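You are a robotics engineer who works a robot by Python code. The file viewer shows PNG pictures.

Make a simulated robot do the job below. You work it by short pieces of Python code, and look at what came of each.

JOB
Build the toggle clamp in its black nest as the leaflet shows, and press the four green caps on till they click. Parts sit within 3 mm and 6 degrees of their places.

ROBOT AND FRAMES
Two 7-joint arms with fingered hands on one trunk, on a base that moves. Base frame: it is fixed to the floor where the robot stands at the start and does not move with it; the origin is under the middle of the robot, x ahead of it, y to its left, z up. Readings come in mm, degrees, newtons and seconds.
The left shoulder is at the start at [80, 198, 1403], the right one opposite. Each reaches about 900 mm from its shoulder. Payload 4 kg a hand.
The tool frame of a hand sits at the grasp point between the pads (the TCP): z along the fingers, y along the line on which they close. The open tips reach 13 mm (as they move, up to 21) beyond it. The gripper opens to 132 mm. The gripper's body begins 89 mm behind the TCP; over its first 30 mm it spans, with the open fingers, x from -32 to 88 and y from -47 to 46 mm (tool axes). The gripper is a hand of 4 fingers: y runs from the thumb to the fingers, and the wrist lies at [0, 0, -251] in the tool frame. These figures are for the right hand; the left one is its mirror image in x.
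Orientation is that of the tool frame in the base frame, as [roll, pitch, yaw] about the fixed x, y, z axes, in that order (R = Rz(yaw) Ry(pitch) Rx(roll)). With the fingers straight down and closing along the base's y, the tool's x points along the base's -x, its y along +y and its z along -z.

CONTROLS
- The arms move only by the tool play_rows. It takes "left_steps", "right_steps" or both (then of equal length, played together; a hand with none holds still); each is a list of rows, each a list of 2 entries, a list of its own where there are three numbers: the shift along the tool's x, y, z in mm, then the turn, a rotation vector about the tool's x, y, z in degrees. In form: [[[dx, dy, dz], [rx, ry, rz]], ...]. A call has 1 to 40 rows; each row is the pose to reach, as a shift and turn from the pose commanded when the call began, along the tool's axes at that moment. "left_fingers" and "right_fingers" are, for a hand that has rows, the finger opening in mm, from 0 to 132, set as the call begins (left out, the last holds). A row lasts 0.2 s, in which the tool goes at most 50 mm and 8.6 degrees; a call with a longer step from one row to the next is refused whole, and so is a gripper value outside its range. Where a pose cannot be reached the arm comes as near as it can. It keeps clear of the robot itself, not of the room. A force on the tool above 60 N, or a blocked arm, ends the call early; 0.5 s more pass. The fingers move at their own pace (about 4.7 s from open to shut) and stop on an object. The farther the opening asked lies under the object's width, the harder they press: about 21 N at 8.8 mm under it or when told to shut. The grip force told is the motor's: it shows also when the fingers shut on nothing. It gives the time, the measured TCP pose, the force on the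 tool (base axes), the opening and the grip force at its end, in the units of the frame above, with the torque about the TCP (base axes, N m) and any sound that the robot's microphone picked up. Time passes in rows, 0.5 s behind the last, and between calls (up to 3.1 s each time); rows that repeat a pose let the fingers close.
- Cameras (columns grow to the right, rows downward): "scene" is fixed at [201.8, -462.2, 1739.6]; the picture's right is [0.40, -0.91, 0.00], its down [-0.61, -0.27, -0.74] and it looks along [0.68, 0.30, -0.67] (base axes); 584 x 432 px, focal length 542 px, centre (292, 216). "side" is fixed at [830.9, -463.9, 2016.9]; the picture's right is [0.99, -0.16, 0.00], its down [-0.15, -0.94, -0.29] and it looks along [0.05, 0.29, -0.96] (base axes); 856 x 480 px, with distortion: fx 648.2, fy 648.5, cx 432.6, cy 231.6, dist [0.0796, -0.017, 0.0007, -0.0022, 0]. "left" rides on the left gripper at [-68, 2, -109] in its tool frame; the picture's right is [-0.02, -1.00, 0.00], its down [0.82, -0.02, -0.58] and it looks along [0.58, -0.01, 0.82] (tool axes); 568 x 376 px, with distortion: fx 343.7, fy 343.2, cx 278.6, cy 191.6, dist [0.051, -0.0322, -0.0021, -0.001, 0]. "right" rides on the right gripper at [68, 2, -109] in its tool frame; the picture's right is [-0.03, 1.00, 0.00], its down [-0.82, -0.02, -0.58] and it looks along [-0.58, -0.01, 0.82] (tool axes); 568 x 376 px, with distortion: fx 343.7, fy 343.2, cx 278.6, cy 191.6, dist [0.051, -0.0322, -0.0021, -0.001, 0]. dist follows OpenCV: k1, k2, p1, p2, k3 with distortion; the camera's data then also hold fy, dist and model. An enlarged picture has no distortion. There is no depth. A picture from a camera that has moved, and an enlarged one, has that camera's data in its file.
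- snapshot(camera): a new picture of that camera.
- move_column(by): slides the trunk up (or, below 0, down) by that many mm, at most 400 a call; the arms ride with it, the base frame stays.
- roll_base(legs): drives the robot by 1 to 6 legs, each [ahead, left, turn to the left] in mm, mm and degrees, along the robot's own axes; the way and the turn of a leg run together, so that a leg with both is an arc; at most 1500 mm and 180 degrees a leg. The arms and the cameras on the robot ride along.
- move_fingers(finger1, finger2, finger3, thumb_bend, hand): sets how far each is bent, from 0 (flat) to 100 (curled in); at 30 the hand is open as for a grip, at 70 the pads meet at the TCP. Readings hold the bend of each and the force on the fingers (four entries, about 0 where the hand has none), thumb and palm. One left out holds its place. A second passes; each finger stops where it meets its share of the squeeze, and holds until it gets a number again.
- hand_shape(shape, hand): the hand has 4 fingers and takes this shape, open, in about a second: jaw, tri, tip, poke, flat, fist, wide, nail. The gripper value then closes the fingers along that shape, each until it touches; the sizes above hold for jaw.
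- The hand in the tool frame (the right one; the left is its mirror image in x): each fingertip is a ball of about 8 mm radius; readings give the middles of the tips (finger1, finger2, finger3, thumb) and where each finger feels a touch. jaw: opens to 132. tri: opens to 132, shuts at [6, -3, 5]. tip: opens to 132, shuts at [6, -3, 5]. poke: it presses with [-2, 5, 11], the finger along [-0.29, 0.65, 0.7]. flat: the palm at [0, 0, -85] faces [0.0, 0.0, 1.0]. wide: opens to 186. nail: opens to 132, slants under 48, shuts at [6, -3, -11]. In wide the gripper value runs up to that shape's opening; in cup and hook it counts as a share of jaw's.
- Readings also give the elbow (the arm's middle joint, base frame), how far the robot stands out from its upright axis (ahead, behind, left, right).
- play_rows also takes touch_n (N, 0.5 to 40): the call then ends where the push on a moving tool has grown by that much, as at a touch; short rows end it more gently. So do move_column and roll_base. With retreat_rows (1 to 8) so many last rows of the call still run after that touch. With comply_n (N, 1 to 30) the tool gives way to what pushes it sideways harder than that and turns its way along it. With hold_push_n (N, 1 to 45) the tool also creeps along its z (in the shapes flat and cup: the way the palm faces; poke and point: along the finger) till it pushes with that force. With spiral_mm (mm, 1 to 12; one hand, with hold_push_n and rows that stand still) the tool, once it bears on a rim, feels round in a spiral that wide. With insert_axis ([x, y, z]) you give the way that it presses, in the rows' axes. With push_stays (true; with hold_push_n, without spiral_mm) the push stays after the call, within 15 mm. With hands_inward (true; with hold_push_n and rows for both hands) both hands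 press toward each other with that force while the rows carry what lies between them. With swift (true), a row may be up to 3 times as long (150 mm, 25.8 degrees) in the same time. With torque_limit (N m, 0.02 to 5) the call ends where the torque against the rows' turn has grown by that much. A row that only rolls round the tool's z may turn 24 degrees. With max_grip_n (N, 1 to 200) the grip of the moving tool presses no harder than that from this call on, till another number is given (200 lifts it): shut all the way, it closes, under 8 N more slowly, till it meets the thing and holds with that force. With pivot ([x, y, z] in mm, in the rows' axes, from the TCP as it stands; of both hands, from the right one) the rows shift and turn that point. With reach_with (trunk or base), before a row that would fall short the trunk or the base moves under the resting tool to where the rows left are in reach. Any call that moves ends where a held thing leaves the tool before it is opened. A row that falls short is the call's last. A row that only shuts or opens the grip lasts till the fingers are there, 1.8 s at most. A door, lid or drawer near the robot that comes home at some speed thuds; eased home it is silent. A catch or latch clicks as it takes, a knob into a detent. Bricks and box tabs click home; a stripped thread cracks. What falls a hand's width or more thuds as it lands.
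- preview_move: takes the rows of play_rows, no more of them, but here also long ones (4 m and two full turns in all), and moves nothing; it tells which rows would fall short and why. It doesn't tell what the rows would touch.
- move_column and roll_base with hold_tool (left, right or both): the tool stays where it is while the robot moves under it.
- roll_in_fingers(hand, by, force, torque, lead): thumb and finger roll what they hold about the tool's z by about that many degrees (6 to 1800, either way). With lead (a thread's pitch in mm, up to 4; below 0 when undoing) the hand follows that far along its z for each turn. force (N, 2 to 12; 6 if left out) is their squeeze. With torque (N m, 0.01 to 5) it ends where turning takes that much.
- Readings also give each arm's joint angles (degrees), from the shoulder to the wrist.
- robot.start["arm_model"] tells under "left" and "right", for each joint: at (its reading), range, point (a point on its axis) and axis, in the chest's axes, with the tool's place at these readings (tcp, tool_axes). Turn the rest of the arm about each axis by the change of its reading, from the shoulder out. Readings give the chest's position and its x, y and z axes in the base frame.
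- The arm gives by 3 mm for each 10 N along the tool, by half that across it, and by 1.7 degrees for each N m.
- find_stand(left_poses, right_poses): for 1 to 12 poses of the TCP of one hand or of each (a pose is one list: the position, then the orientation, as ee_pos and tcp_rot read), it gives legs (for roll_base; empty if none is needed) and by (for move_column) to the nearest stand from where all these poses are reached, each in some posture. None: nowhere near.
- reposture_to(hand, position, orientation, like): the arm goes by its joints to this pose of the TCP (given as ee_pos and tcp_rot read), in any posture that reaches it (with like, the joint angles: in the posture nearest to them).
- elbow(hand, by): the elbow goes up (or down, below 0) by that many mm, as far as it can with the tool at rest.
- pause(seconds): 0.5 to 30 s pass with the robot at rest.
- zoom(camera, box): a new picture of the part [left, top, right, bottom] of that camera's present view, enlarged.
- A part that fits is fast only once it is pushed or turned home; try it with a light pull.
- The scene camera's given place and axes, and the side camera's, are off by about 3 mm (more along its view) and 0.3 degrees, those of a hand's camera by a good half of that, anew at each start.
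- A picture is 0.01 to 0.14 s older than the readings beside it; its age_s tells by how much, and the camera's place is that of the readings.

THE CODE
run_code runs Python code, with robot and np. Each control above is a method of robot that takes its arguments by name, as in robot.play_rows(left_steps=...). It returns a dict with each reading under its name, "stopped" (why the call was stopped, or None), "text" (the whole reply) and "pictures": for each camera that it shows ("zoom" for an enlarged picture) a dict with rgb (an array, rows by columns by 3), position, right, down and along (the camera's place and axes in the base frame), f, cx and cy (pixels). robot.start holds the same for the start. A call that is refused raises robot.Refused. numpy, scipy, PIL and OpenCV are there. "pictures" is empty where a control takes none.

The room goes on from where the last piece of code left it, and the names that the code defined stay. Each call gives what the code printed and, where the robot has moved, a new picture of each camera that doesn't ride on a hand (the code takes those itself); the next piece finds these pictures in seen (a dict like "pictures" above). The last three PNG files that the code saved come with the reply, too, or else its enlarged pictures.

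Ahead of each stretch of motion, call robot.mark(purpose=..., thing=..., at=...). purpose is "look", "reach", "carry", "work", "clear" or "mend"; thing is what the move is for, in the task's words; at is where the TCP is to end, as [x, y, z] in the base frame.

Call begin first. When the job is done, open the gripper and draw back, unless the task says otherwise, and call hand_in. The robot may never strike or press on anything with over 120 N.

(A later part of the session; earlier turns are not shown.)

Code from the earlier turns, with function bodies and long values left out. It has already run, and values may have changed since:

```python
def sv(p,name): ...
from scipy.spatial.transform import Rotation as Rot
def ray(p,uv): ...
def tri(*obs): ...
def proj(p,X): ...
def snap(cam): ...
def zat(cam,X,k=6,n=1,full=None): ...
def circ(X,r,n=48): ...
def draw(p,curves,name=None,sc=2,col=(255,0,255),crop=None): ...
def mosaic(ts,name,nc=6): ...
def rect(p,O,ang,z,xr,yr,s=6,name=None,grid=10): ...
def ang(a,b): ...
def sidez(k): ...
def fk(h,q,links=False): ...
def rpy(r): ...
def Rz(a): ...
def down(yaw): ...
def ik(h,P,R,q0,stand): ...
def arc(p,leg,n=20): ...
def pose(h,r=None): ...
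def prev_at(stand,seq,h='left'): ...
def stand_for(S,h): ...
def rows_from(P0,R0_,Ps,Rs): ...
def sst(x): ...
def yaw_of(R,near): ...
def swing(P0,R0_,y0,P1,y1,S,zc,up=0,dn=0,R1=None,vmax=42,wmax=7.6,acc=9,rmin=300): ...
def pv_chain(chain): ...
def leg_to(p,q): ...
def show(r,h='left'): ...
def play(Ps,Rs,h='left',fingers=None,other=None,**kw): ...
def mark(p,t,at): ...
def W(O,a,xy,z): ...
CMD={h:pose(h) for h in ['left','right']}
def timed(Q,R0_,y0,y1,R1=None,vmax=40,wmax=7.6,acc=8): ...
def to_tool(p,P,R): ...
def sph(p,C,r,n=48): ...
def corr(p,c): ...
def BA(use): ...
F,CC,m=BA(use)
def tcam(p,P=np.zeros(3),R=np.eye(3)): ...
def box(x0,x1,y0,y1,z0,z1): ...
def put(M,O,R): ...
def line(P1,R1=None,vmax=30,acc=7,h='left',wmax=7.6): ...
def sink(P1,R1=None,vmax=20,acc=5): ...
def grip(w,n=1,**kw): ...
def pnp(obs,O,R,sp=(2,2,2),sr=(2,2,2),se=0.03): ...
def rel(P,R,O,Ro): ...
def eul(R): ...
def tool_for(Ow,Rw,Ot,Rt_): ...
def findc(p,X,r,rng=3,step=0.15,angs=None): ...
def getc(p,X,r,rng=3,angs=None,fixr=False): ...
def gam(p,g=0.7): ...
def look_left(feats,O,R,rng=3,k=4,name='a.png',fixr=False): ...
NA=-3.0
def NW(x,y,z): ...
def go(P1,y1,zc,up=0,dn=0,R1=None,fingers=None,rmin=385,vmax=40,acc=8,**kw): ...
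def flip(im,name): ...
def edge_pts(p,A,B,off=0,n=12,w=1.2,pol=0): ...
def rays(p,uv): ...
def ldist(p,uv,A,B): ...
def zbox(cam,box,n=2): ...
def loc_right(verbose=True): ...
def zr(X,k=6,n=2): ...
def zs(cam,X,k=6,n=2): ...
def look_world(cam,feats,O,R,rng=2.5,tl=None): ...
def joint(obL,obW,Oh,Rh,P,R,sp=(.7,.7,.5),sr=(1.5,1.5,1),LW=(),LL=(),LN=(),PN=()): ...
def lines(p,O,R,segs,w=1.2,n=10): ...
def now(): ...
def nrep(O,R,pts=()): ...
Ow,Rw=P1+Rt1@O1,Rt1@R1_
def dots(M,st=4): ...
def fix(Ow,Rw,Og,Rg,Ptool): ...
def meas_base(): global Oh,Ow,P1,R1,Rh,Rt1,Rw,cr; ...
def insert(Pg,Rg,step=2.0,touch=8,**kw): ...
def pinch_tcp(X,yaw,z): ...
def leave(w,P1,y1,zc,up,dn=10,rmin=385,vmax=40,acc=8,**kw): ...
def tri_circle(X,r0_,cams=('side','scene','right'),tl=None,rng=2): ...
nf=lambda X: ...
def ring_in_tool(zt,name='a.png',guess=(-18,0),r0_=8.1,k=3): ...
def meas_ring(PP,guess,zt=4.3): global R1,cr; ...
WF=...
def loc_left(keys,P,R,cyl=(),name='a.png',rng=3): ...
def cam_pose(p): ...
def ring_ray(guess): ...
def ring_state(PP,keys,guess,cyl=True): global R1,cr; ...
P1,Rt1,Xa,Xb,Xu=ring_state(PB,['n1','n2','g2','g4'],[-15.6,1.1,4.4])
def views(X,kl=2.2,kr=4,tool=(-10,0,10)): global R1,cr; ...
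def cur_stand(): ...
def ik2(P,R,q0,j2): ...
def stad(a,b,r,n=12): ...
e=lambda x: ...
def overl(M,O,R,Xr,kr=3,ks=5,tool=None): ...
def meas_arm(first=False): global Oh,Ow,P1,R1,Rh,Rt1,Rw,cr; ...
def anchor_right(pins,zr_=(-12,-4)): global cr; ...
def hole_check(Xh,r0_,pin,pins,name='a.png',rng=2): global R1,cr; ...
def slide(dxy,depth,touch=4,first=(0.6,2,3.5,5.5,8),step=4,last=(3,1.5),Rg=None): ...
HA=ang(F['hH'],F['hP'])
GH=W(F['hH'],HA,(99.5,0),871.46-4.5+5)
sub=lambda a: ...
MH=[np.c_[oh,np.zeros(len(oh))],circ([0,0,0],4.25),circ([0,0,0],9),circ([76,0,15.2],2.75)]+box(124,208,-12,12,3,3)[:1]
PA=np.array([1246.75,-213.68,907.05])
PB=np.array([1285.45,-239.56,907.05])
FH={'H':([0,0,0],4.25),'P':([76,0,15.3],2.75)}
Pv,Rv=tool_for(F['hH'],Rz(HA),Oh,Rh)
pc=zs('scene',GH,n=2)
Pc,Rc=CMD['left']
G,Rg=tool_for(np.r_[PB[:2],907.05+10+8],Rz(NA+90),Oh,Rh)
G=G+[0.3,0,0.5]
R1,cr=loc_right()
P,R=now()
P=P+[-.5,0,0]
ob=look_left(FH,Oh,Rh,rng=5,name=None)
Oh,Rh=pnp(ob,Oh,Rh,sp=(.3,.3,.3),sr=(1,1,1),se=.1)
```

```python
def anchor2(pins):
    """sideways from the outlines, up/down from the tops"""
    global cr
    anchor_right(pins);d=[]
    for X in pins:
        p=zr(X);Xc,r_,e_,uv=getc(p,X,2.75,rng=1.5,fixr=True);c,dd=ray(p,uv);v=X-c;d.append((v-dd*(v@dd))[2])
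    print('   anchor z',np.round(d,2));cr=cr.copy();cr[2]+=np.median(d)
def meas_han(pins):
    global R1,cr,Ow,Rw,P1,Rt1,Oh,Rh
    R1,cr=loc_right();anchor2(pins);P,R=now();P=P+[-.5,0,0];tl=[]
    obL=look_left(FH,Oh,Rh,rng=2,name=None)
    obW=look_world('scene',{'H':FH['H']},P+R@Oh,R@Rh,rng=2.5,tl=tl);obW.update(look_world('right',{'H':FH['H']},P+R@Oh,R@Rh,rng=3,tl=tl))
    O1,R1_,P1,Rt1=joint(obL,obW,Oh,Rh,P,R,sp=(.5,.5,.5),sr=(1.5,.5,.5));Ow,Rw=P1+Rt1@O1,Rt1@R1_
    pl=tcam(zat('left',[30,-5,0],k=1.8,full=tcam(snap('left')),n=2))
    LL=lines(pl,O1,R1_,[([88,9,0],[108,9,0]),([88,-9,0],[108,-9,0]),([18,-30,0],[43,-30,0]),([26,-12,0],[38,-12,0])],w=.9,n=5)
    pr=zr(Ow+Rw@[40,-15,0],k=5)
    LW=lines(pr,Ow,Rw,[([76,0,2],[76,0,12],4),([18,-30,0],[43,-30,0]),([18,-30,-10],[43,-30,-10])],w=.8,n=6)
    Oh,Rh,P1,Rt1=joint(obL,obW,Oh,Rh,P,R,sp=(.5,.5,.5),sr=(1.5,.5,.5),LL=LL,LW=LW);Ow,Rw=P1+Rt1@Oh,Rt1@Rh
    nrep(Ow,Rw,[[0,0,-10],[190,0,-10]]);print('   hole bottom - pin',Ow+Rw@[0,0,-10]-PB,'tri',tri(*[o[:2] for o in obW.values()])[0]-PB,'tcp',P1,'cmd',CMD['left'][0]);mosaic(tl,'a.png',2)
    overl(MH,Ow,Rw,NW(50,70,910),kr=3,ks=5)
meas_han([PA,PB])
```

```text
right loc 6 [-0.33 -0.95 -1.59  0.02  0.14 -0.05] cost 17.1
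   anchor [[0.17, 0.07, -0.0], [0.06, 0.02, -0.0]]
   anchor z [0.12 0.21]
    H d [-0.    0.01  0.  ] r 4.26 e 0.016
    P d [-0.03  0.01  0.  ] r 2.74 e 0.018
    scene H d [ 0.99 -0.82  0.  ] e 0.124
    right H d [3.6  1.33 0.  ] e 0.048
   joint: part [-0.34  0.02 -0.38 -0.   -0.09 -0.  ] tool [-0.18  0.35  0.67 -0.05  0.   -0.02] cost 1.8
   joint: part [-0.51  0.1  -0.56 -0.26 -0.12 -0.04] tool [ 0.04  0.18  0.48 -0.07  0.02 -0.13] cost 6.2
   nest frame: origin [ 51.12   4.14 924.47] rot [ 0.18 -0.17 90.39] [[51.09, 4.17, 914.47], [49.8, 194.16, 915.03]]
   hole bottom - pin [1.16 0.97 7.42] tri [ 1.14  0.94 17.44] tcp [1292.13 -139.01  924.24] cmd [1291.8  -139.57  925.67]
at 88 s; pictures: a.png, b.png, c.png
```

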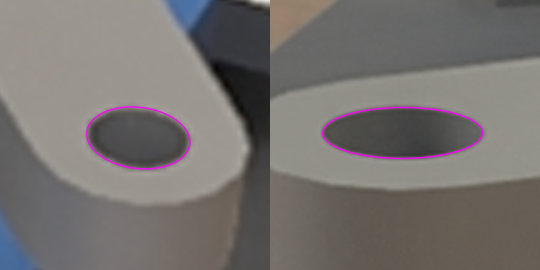

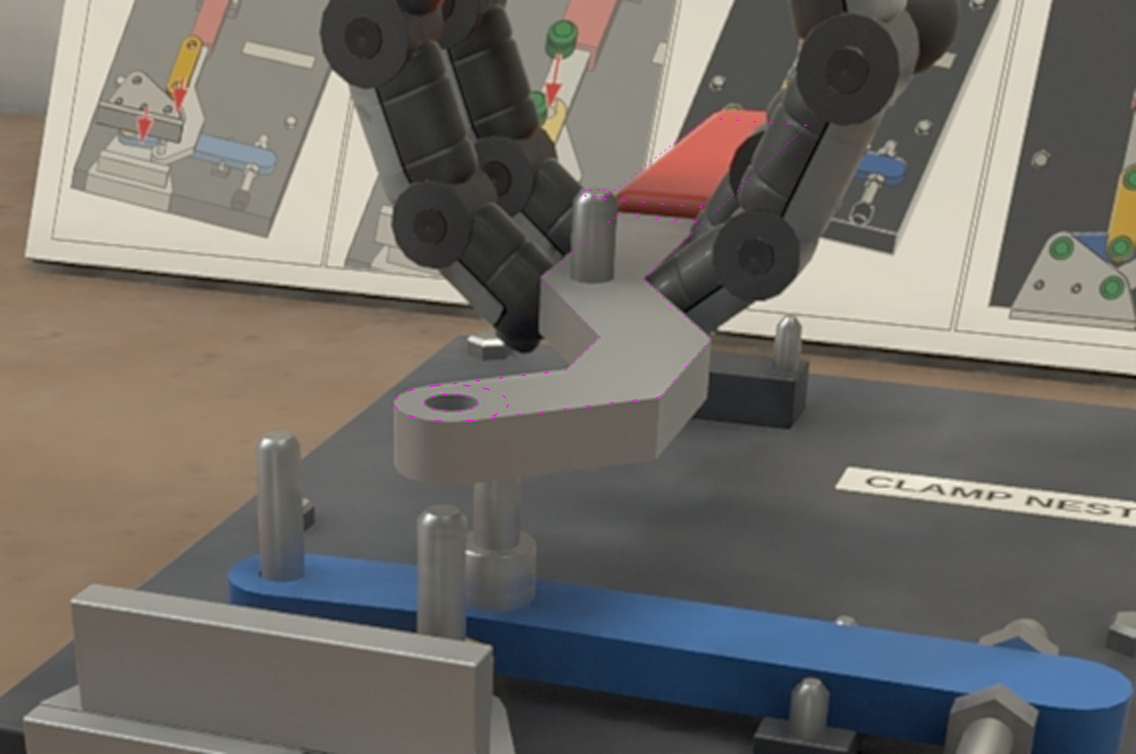

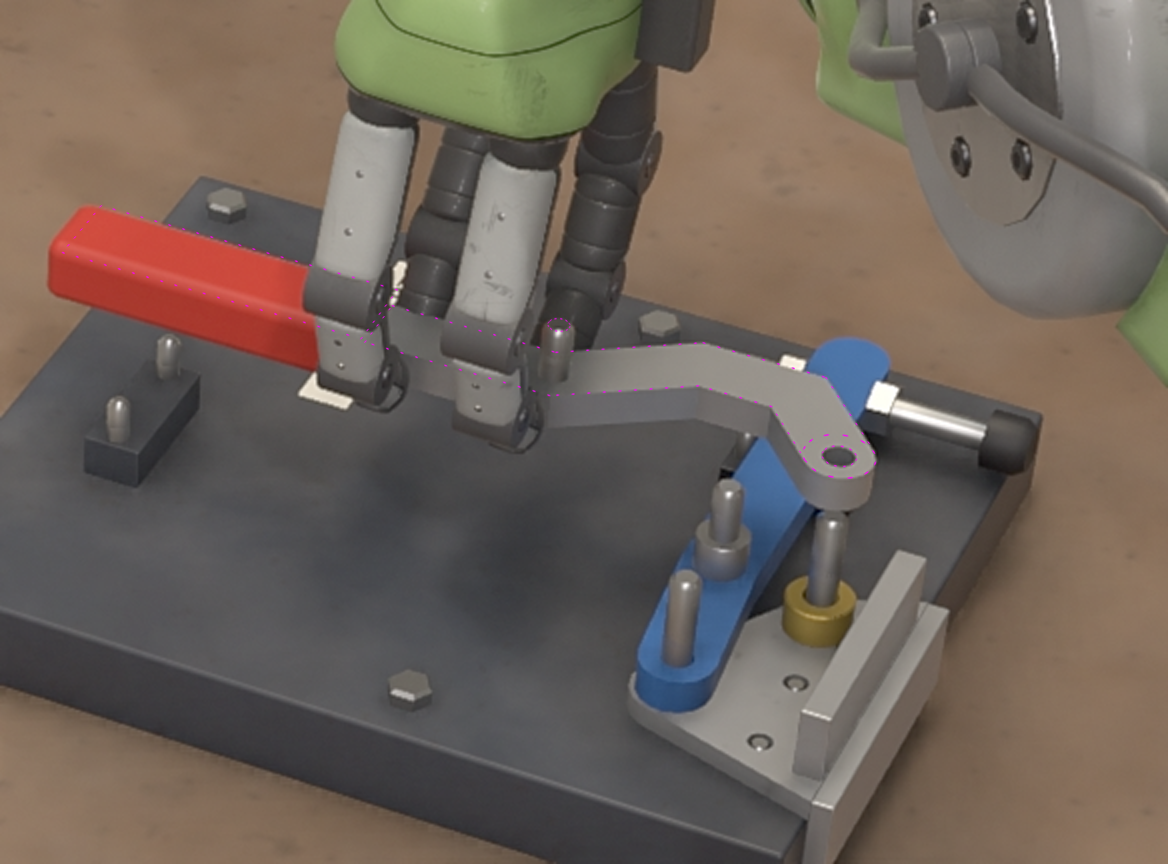

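```python
Pg,Rg=fix(Ow,Rw,np.r_[PB[:2]+[0.55,0.0],907.05+10+2.0],Rz(NA+90.15),P1)
r=play(*sink(Pg,Rg,vmax=4,acc=2),touch_n=4)
meas_han([PA])
```

```text
t 89.0 stop: None | pos [1292.8, -139.4, 918.7] rot [180.0, 1.3, -93.1] F [0.0, -0.1, -3.4] T [-0.07, -0.01, 0.0] gap 14.4 grip 20.9
   tips [[-17.8, 15.5, 4.6], [17.8, 15.0, 4.2], [17.7, -12.7, 3.9], [-18.4, -14.0, 4.2]] ff [18.9, 18.5, 17.3, 0.1, 20.6, 0.0] bend [66.0, 66.0, 67.0, 66.0] q [-4.7, -4.6, 79.5, 14.8, 33.3, -107.7, 171.2] chest z 1385.4
   >> left_touch: [[-20.1, 9.9, 4.4], [17.5, 10.2, 3.9], [19.5, -7.9, 4.2], [-18.4, -7.5, 4.0]]
   >> left joints allow a turn about the tool's z of: [360.0, 0.0]
   >> stops so far: 1
   meas-cmd [ 1.22  1.14 -1.25] [0.08 0.2  0.56]
   right loc 5 [-0.57 -0.93 -1.14 -0.03  0.1  -0.06] cost 5.6
   anchor [[0.14, 0.06, -0.0]]
   anchor z [0.01]
    H d [ 0.05 -0.02  0.  ] r 4.25 e 0.021
    P d [-0.01 -0.02  0.  ] r 2.74 e 0.017
    scene H d [ 0.93 -0.84  0.  ] e 0.130
    right H d [5.07 2.74 0.  ] e 0.048
   joint: part [-0.28 -0.   -0.3  -0.06 -0.08 -0.  ] tool [-0.94  0.19  1.39 -0.06  0.   -0.06] cost 4.4
   joint: part [-0.37  0.02 -0.39 -0.13 -0.1  -0.01] tool [-0.7   0.1   1.32 -0.06  0.01 -0.18] cost 7.0
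   nest frame: origin [ 50.26   3.99 920.14] rot [ 0.32 -0.31 90.31] [[50.21, 4.05, 910.14], [49.19, 194.04, 911.17]]
   hole bottom - pin [0.28 0.89 3.09] tri [ 0.29  0.83 13.08] tcp [1291.41 -139.49  919.75] cmd [1291.58 -140.54  919.95]
at 89 s; pictures: scene, side, a.png, b.png, c.png
```

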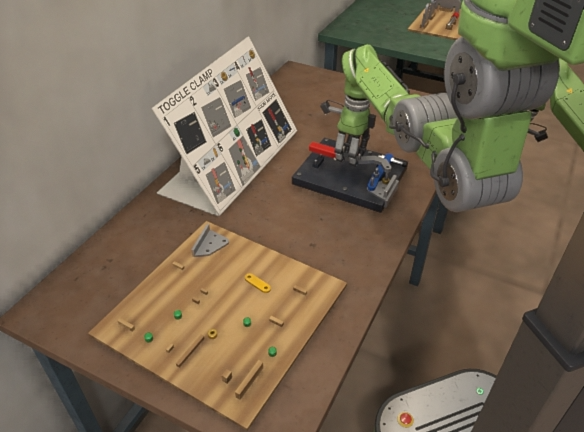

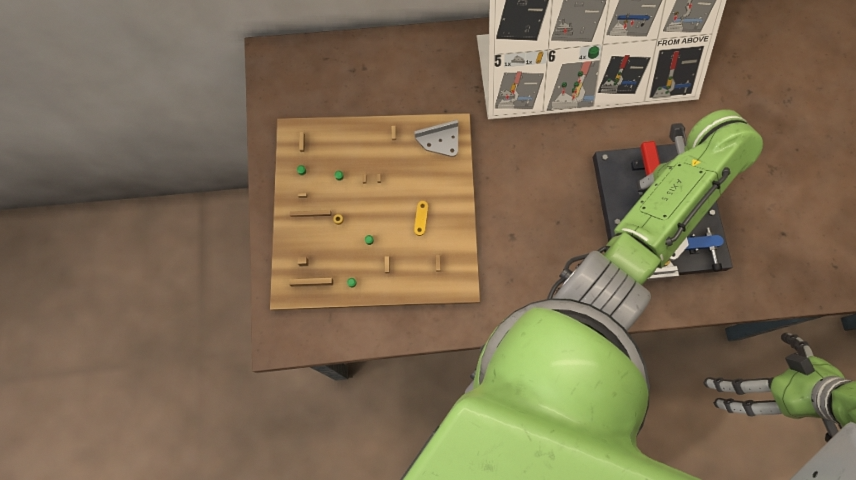

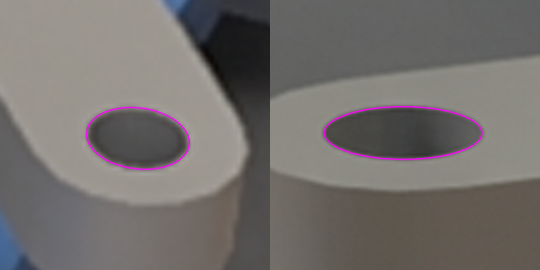

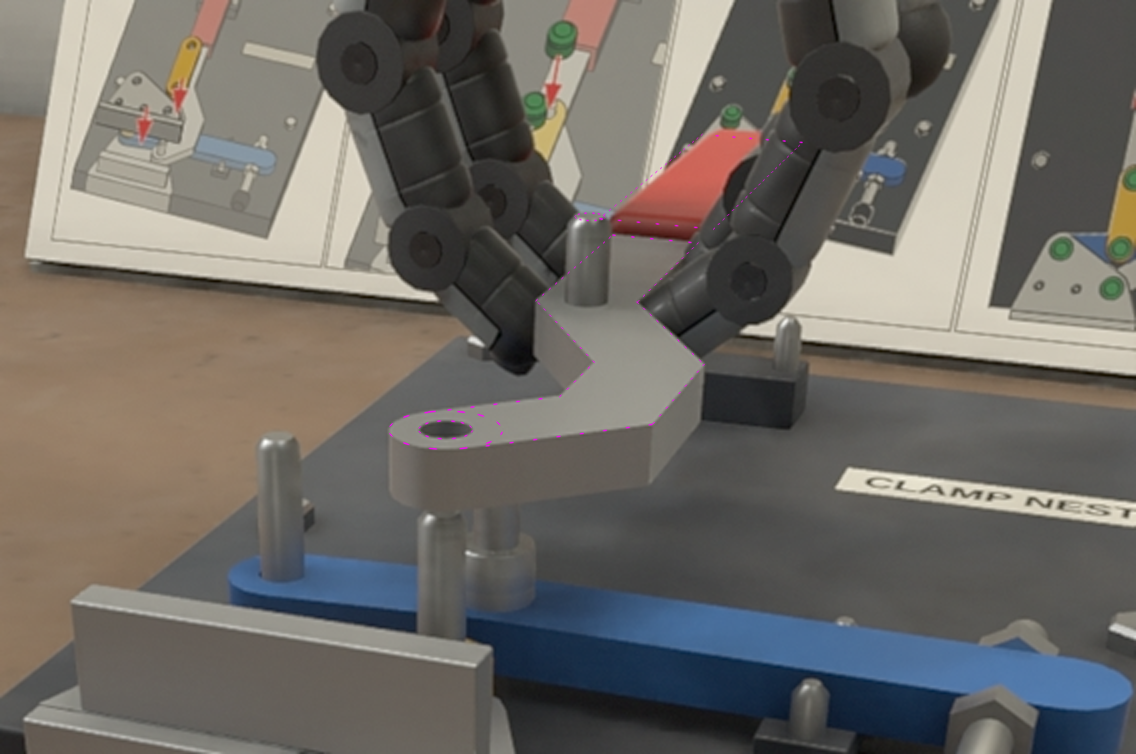

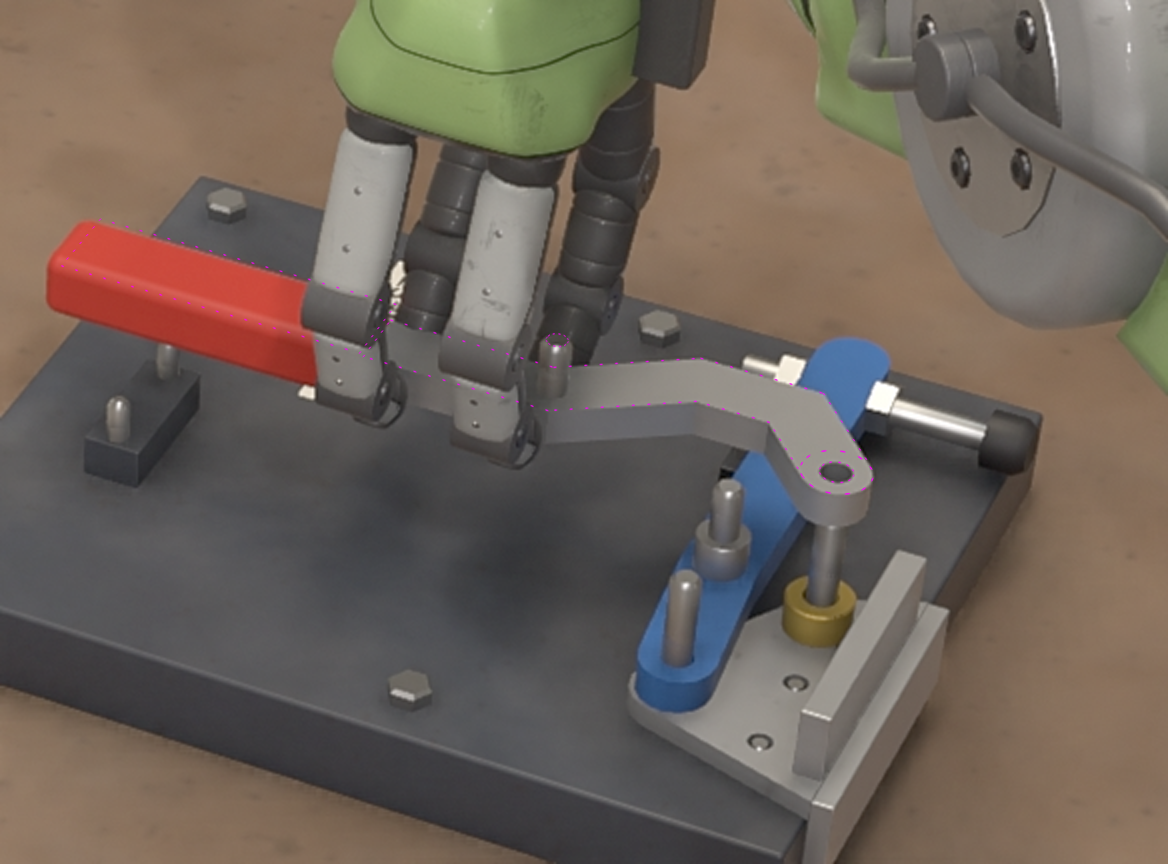

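```python
r=slide(np.array([0.1,-0.7]),920.14-891.6+1.5,touch=4.5,first=(0.8,2.2,3.6,5.2,7.5,10.5))
R1,cr=loc_right();P,R=now();print('handle top z',(P+R@Oh)[2])
overl(MH,np.r_[PB[:2],891.6],Rz(NA+90),NW(50,70,890),kr=3,ks=5)
draw(gam(tcam(snap('left'))),put(dots(MH),Oh,Rh),'a.png')
```

```text
t 91.8 stop: None | pos [1291.1, -140.6, 890.7] rot [-179.8, 1.3, -93.6] F [1.2, -0.2, -0.6] T [-0.12, 0.01, 0.03] gap 14.2 grip 20.8
   tips [[-17.8, 15.5, 4.6], [18.8, 13.4, 4.2], [17.7, -12.7, 3.9], [-18.1, -13.3, 5.5]] ff [19.2, 17.9, 18.4, 0.0, 21.2, 0.0] bend [66.0, 67.0, 67.0, 66.0] q [-4.5, -3.8, 75.0, 15.3, 31.3, -102.8, 168.3] chest z 1385.4
   >> left_touch: [[-18.9, 10.4, 5.1], [17.5, 9.6, 4.6], [19.3, -9.4, 3.5], [-17.6, -7.9, 4.5]]
   >> left joints allow a turn about the tool's z of: [350.0, 0.0]
   >> stops so far: 1
   meas-cmd [-0.58  0.64  0.79] [0.07 0.   0.05]
   right loc 5 [-0.54 -0.96 -1.03 -0.04  0.08 -0.07] cost 6.0
handle top z 891.3049549153487
at 92 s; pictures: scene, side, b.png, c.png, a.png
```

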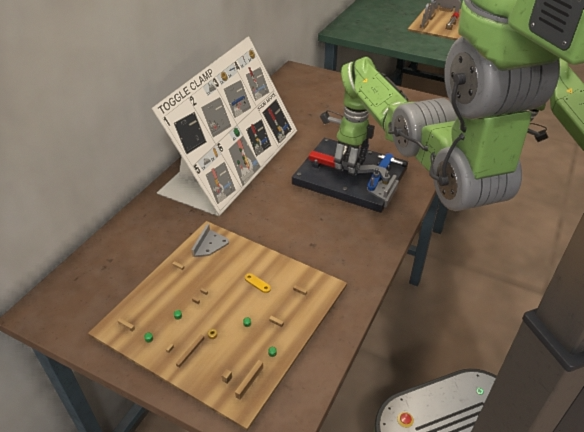

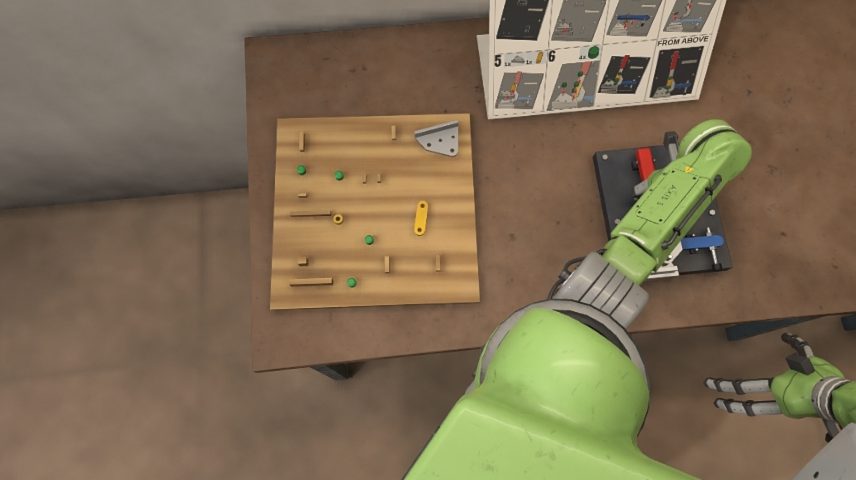

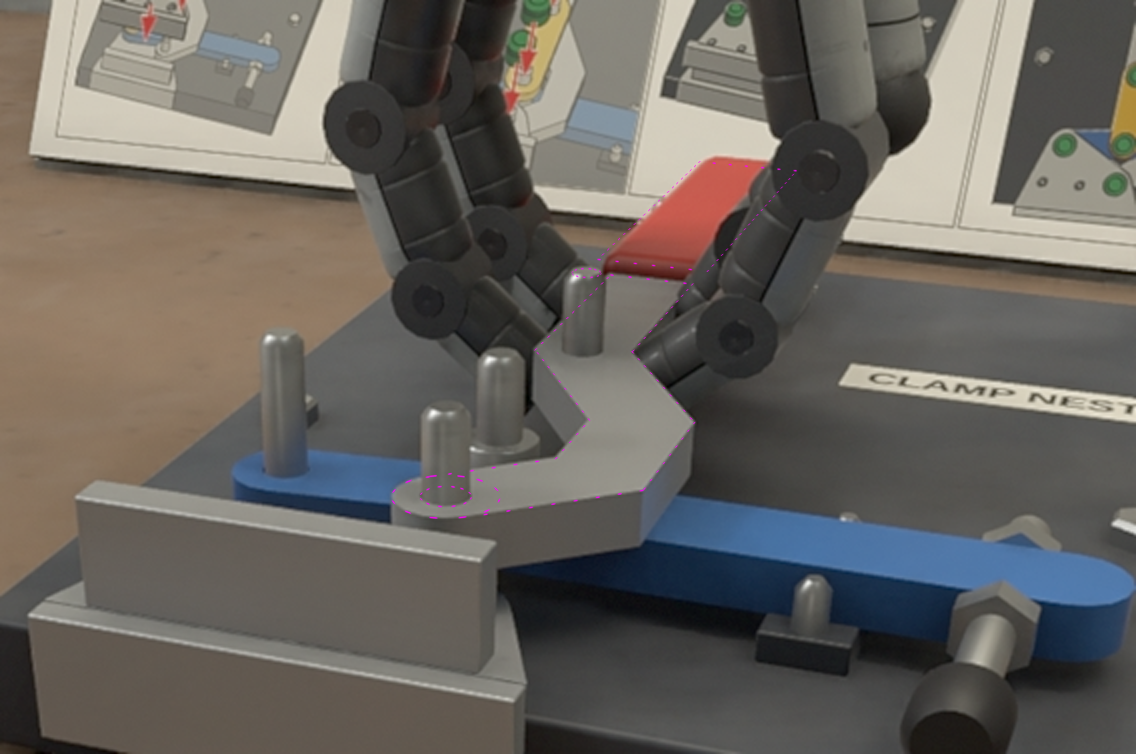

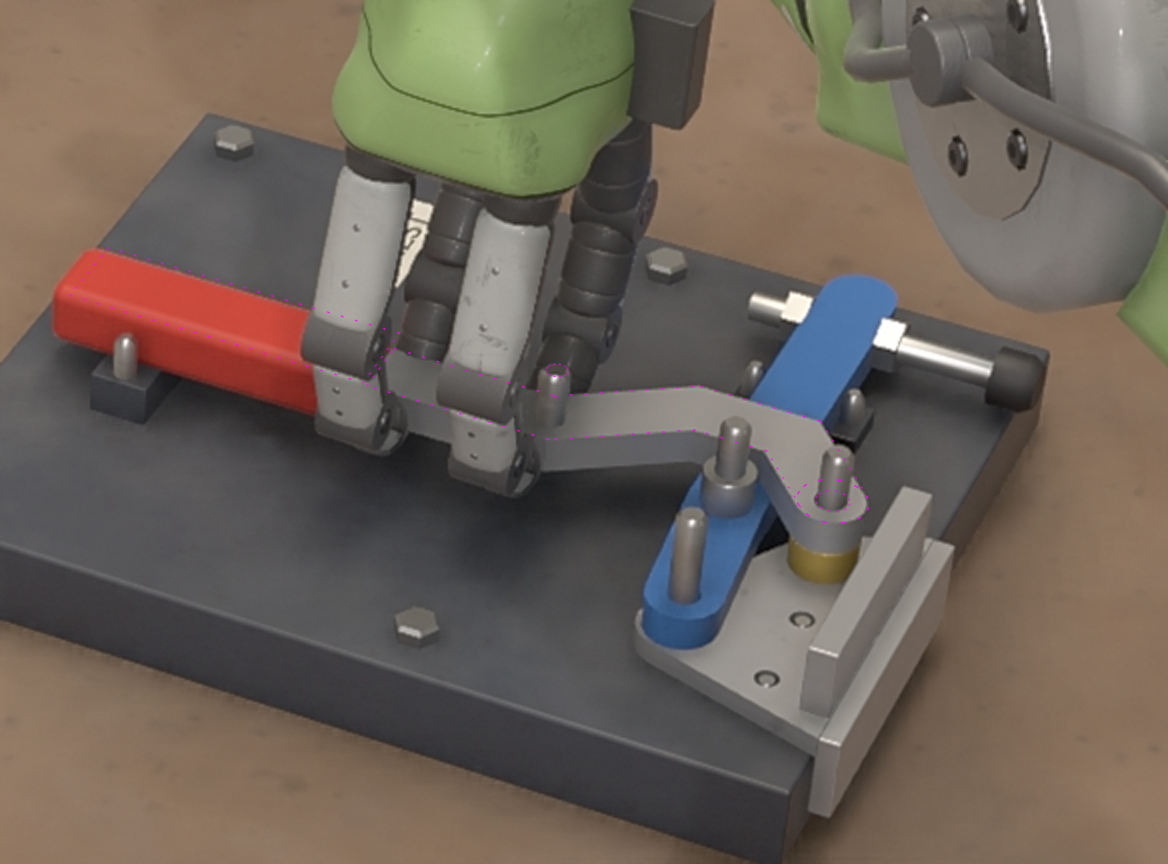

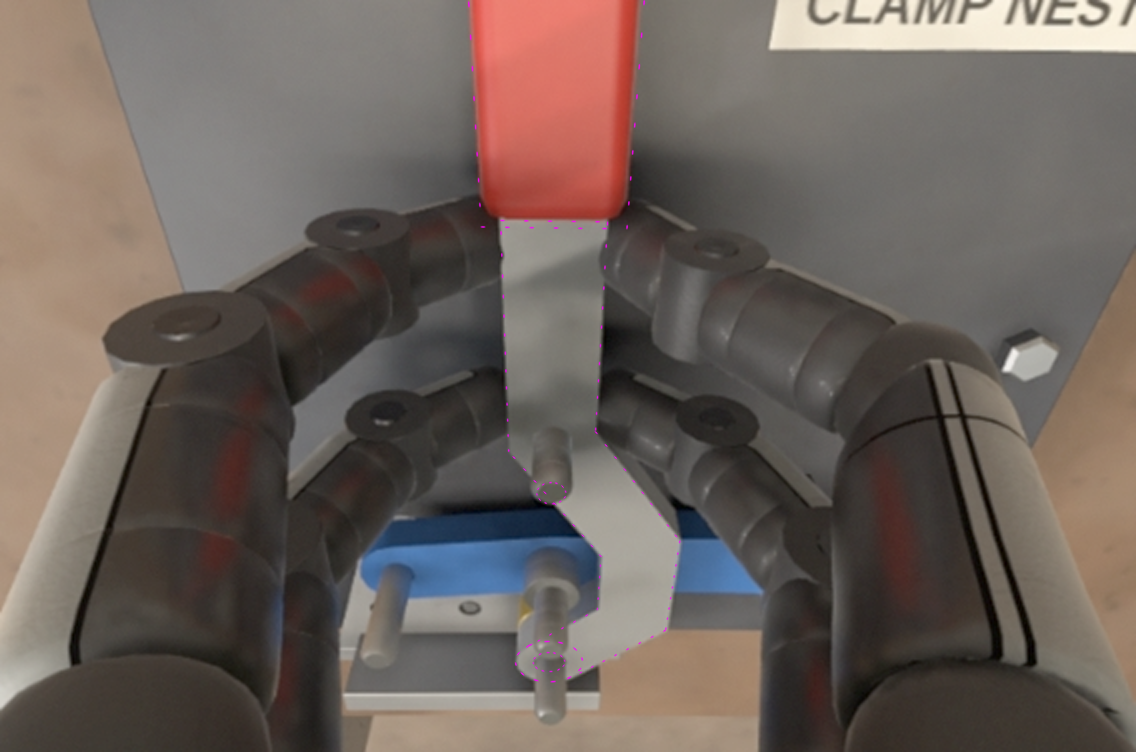

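```python
CMD['left']=(CMD['left'][0]+[0,0.5,0],CMD['left'][1])
G=pinch_tcp(F['ring2'],270,886)
mark('reach','second brass spacer',pinch_tcp(F['ring2'],270,864))
r=leave(28,G,270,935,up=30,dn=8,acc=7)
P,R=now();print(P-CMD['left'][0],eul(R))
Xg=R.T@(F['ring2']-P);p,Xa,Xb=ring_ray(Xg);print('expected',Xg)
draw(gam(tcam(snap('left'))),dots([circ(Xa,9)]),'a.png')
def pins_now(keys,name='c.png'):
    global R1,cr
    R1,cr=loc_right();tl=[];out={}
    anchor_right([WF[k][0] for k in keys if k in 'AB'] or [WF[keys[0]][0]],zr_=(-7,-3.5))
    for k in keys:
        X,e_=tri_circle(WF[k][0],2.75,cams=('side','right'),tl=tl,rng=1);print(k,X,nf(X),e_);out[k]=X
    mosaic(tl,name,4);return out
WF['D']=(NW(50,79.1,906.95),2.75);o=pins_now('ABCD');print(np.linalg.norm(o['C']-o['D']))
sv(zs('side',NW(60,100,880),k=3,n=1),'b.png')
```

```text
23 every row is in reach
t 98.2 stop: None | pos [712.6, -82.8, 885.7] rot [180.0, 0.1, -89.8] F [0.5, 0.2, -0.2] T [0.0, 0.02, 0.01] gap 28.8 grip 0.1
   tips [[-18.5, 23.0, 5.4], [17.6, 22.0, 4.7], [17.9, -22.0, 4.6], [-17.7, -22.0, 4.7]] ff [0.0, 0.0, 0.1, 0.0, 0.0, 0.0] bend [62.0, 62.0, 62.0, 61.0] q [77.0, -15.6, 74.9, 31.9, 36.0, -110.9, 94.5] chest z 1384.9
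   >> left joints allow a turn about the tool's z of: [280.0, -80.0]
   >> stops so far: 1
   meas-cmd [ 0.61 -1.05 -0.3 ] [0.1 0.  0.2]
[ 0.79 -0.69 -0.  ] [179.94   0.14 -89.82]
   ring in tool top [-20.18  -0.33  27.08] bottom [-20.11  -0.33  36.08] 0.03 0.00
expected [-18.63   0.71  26.58]
   right loc 6 [-0.25 -1.78 -0.54 -0.04  0.07  0.11] cost 4.6
   anchor [[0.19, 0.08, -0.0], [-0.03, -0.01, 0.0]]
A [1246.58 -213.52  907.17] [  9.8   27.11 907.17] 0.03
B [1285.39 -239.26  907.11] [ 49.9    3.43 907.11] 0.1
C [1286.74 -212.08  907.03] [ 49.83  30.65 907.03] 0.09
D [1289.02 -163.29  906.97] [ 49.54  79.49 906.97] 0.01
48.84250151637038
at 98 s; pictures: scene, side, a.png, c.png, b.png
```

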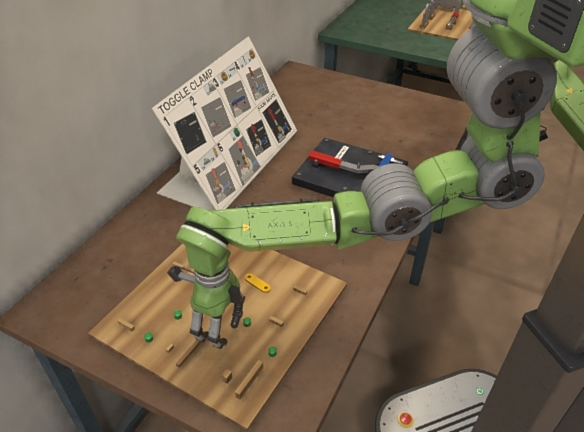

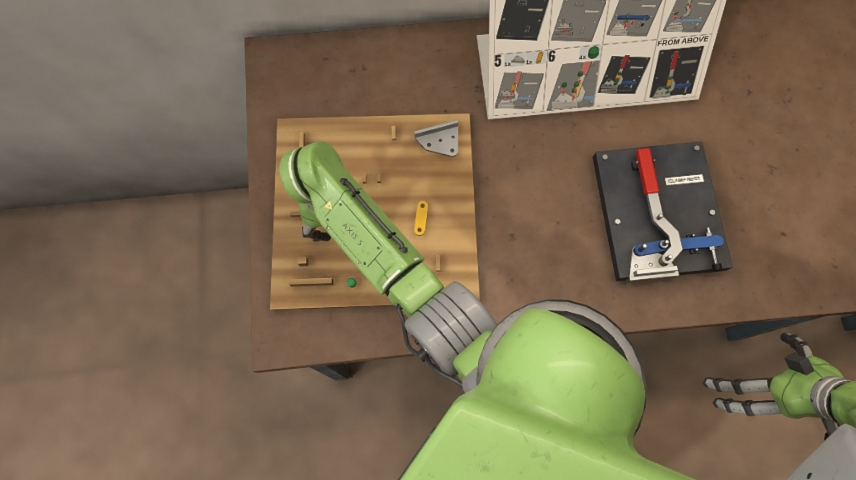

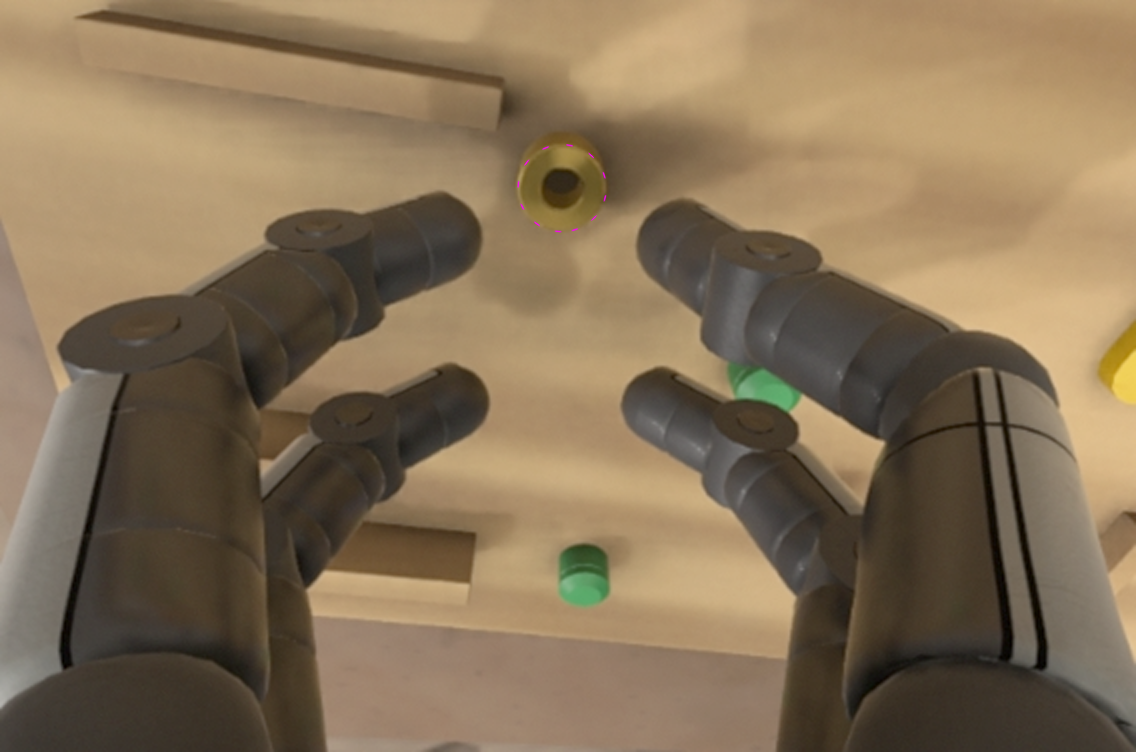

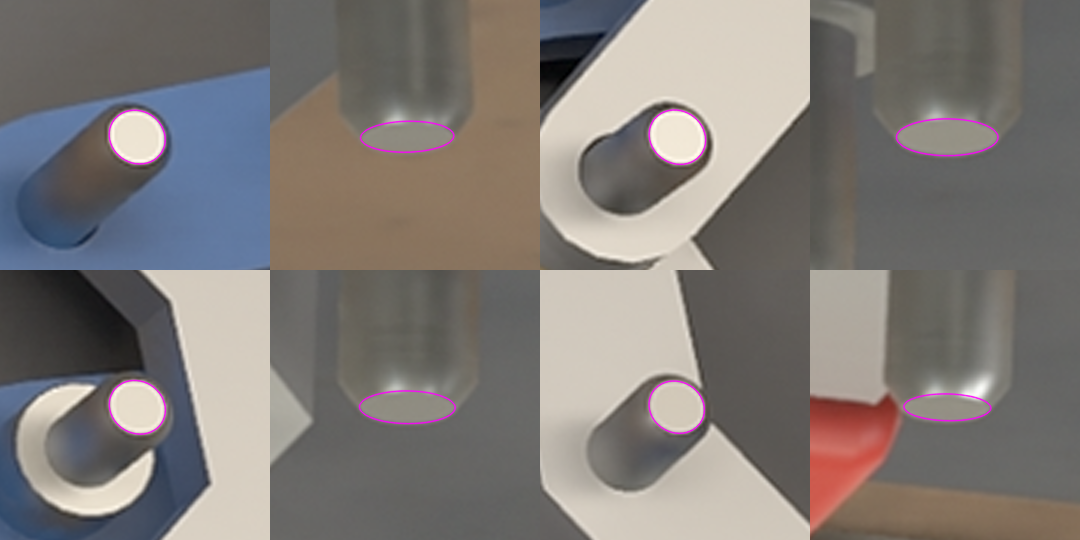

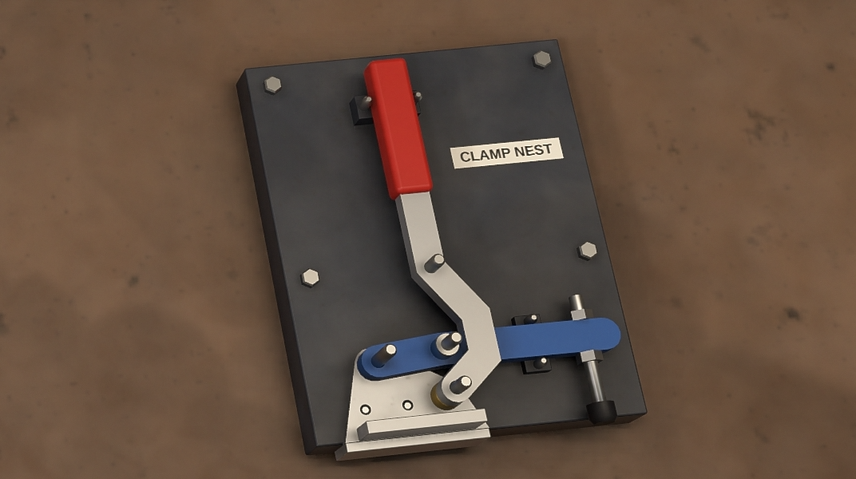

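```python
PA,PB,PC,PD=[np.r_[o[k][:2],907.05] for k in 'ABCD'];WF.update(A=(PA,2.75),B=(PB,2.75),C=(PC,2.75),D=(PD,2.75))
Pc,Rc=CMD['left'];G=Pc+Rc@[-1.4,-1.1,21.0]
r=play(*sink(G,Rc,vmax=7,acc=3))
P,R=now();print(P)
p,Xa,Xb=ring_ray([-18.5,.8,P[2]-859.46])
draw(gam(p),dots([circ(Xa,9),circ(Xb,9)]),'a.png');sv(gam(zs('scene',F['ring2'],n=1)),'b.png')
```

```text
t 99.5 stop: None | pos [714.9, -81.5, 864.9] rot [-179.9, 0.0, -89.8] F [1.0, -0.7, 0.5] T [0.01, -0.01, 0.01] gap 28.8 grip 0.1
   tips [[-18.5, 23.0, 5.4], [17.6, 22.0, 4.7], [17.9, -22.0, 4.6], [-17.7, -22.0, 4.7]] ff [0.0, 0.0, 0.1, 0.0, 0.0, 0.1] bend [62.0, 62.0, 62.0, 61.0] q [76.8, -13.7, 71.1, 31.1, 34.1, -107.1, 92.8] chest z 1384.9
   >> left joints allow a turn about the tool's z of: [270.0, -80.0]
   >> stops so far: 1
   meas-cmd [ 1.81 -1.15 -0.1 ] [ 0.  -0.1  0.2]
[714.63 -81.09 864.75]
   ring in tool top [-18.18   1.32   5.79] bottom [-17.99   1.11  14.79] 0.05 0.02
at 100 s; pictures: scene, side, a.png, b.png
```

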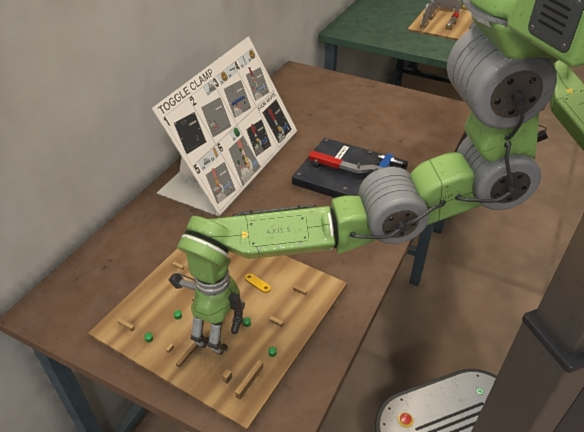

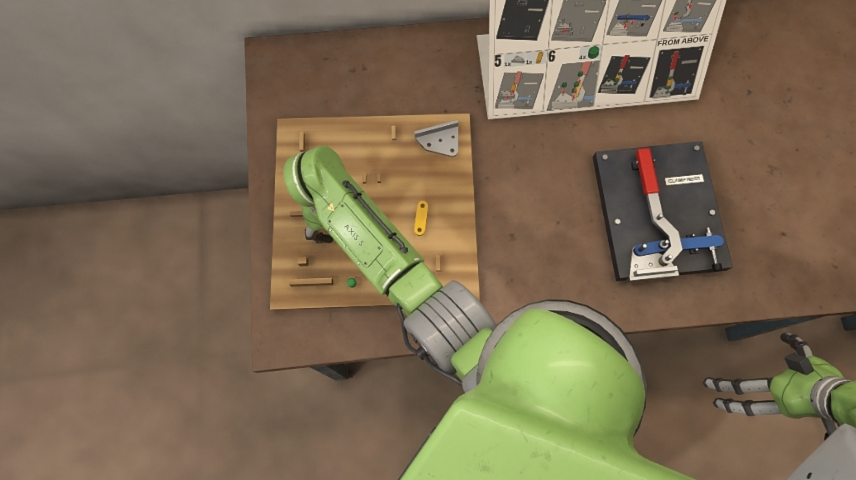

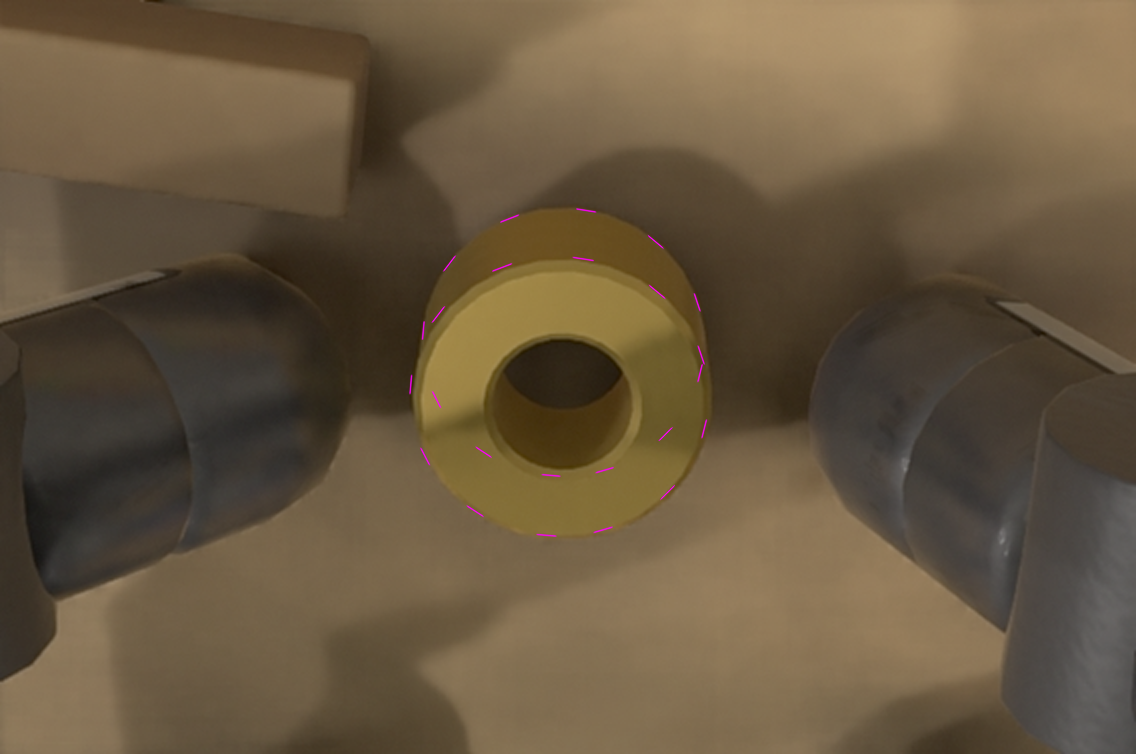

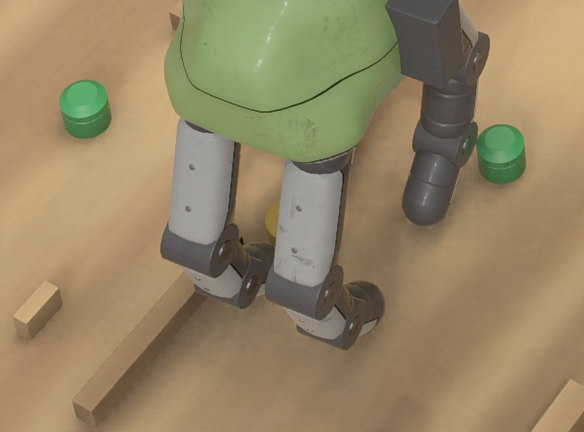

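```python
Pc,Rc=CMD['left'];G=Pc+Rc@[0.5,0,1.0]
r=play([G]*4,[Rc]*4,fingers=0,max_grip_n=8)
P,R=now();print(P);zt=P[2]-859.46
p,Xa,Xb=ring_ray([-18,.8,zt])
draw(gam(p),dots([circ(Xa,9),circ(Xb,9)]),'a.png')
```

```text
t 100.8 stop: None | pos [715.1, -81.4, 864.8] rot [180.0, 0.1, -89.8] F [-0.2, -0.1, 2.0] T [0.01, -0.02, 0.01] gap 13.0 grip 0.1
   tips [[-18.5, 17.0, 4.8], [17.9, 10.6, 5.3], [18.4, -10.5, 5.9], [-18.1, -16.1, 5.4]] ff [0.6, 0.0, 0.7, 0.0, 1.6, 0.0] bend [65.0, 69.0, 69.0, 65.0] q [76.8, -13.8, 71.1, 31.2, 34.1, -107.0, 92.8] chest z 1384.9
   >> left_mean force: [-0.33, 0.05, 1.51]
   >> left_touch: [[-17.7, 9.5, 5.6], -, [19.9, -9.1, 14.4], [-19.3, -15.2, 12.8]]
   >> right_mean force: [-0.05, 0.41, 0.04]
   >> left joints allow a turn about the tool's z of: [270.0, -80.0]
   >> stops so far: 1
   meas-cmd [ 2.01 -0.55  0.8 ] [0.1 0.  0.2]
[714.81 -80.99 864.63]
   ring in tool top [-17.81   0.83   5.67] bottom [-17.65   0.68  14.67] 0.09 0.00
at 101 s; pictures: scene, side, a.png
```

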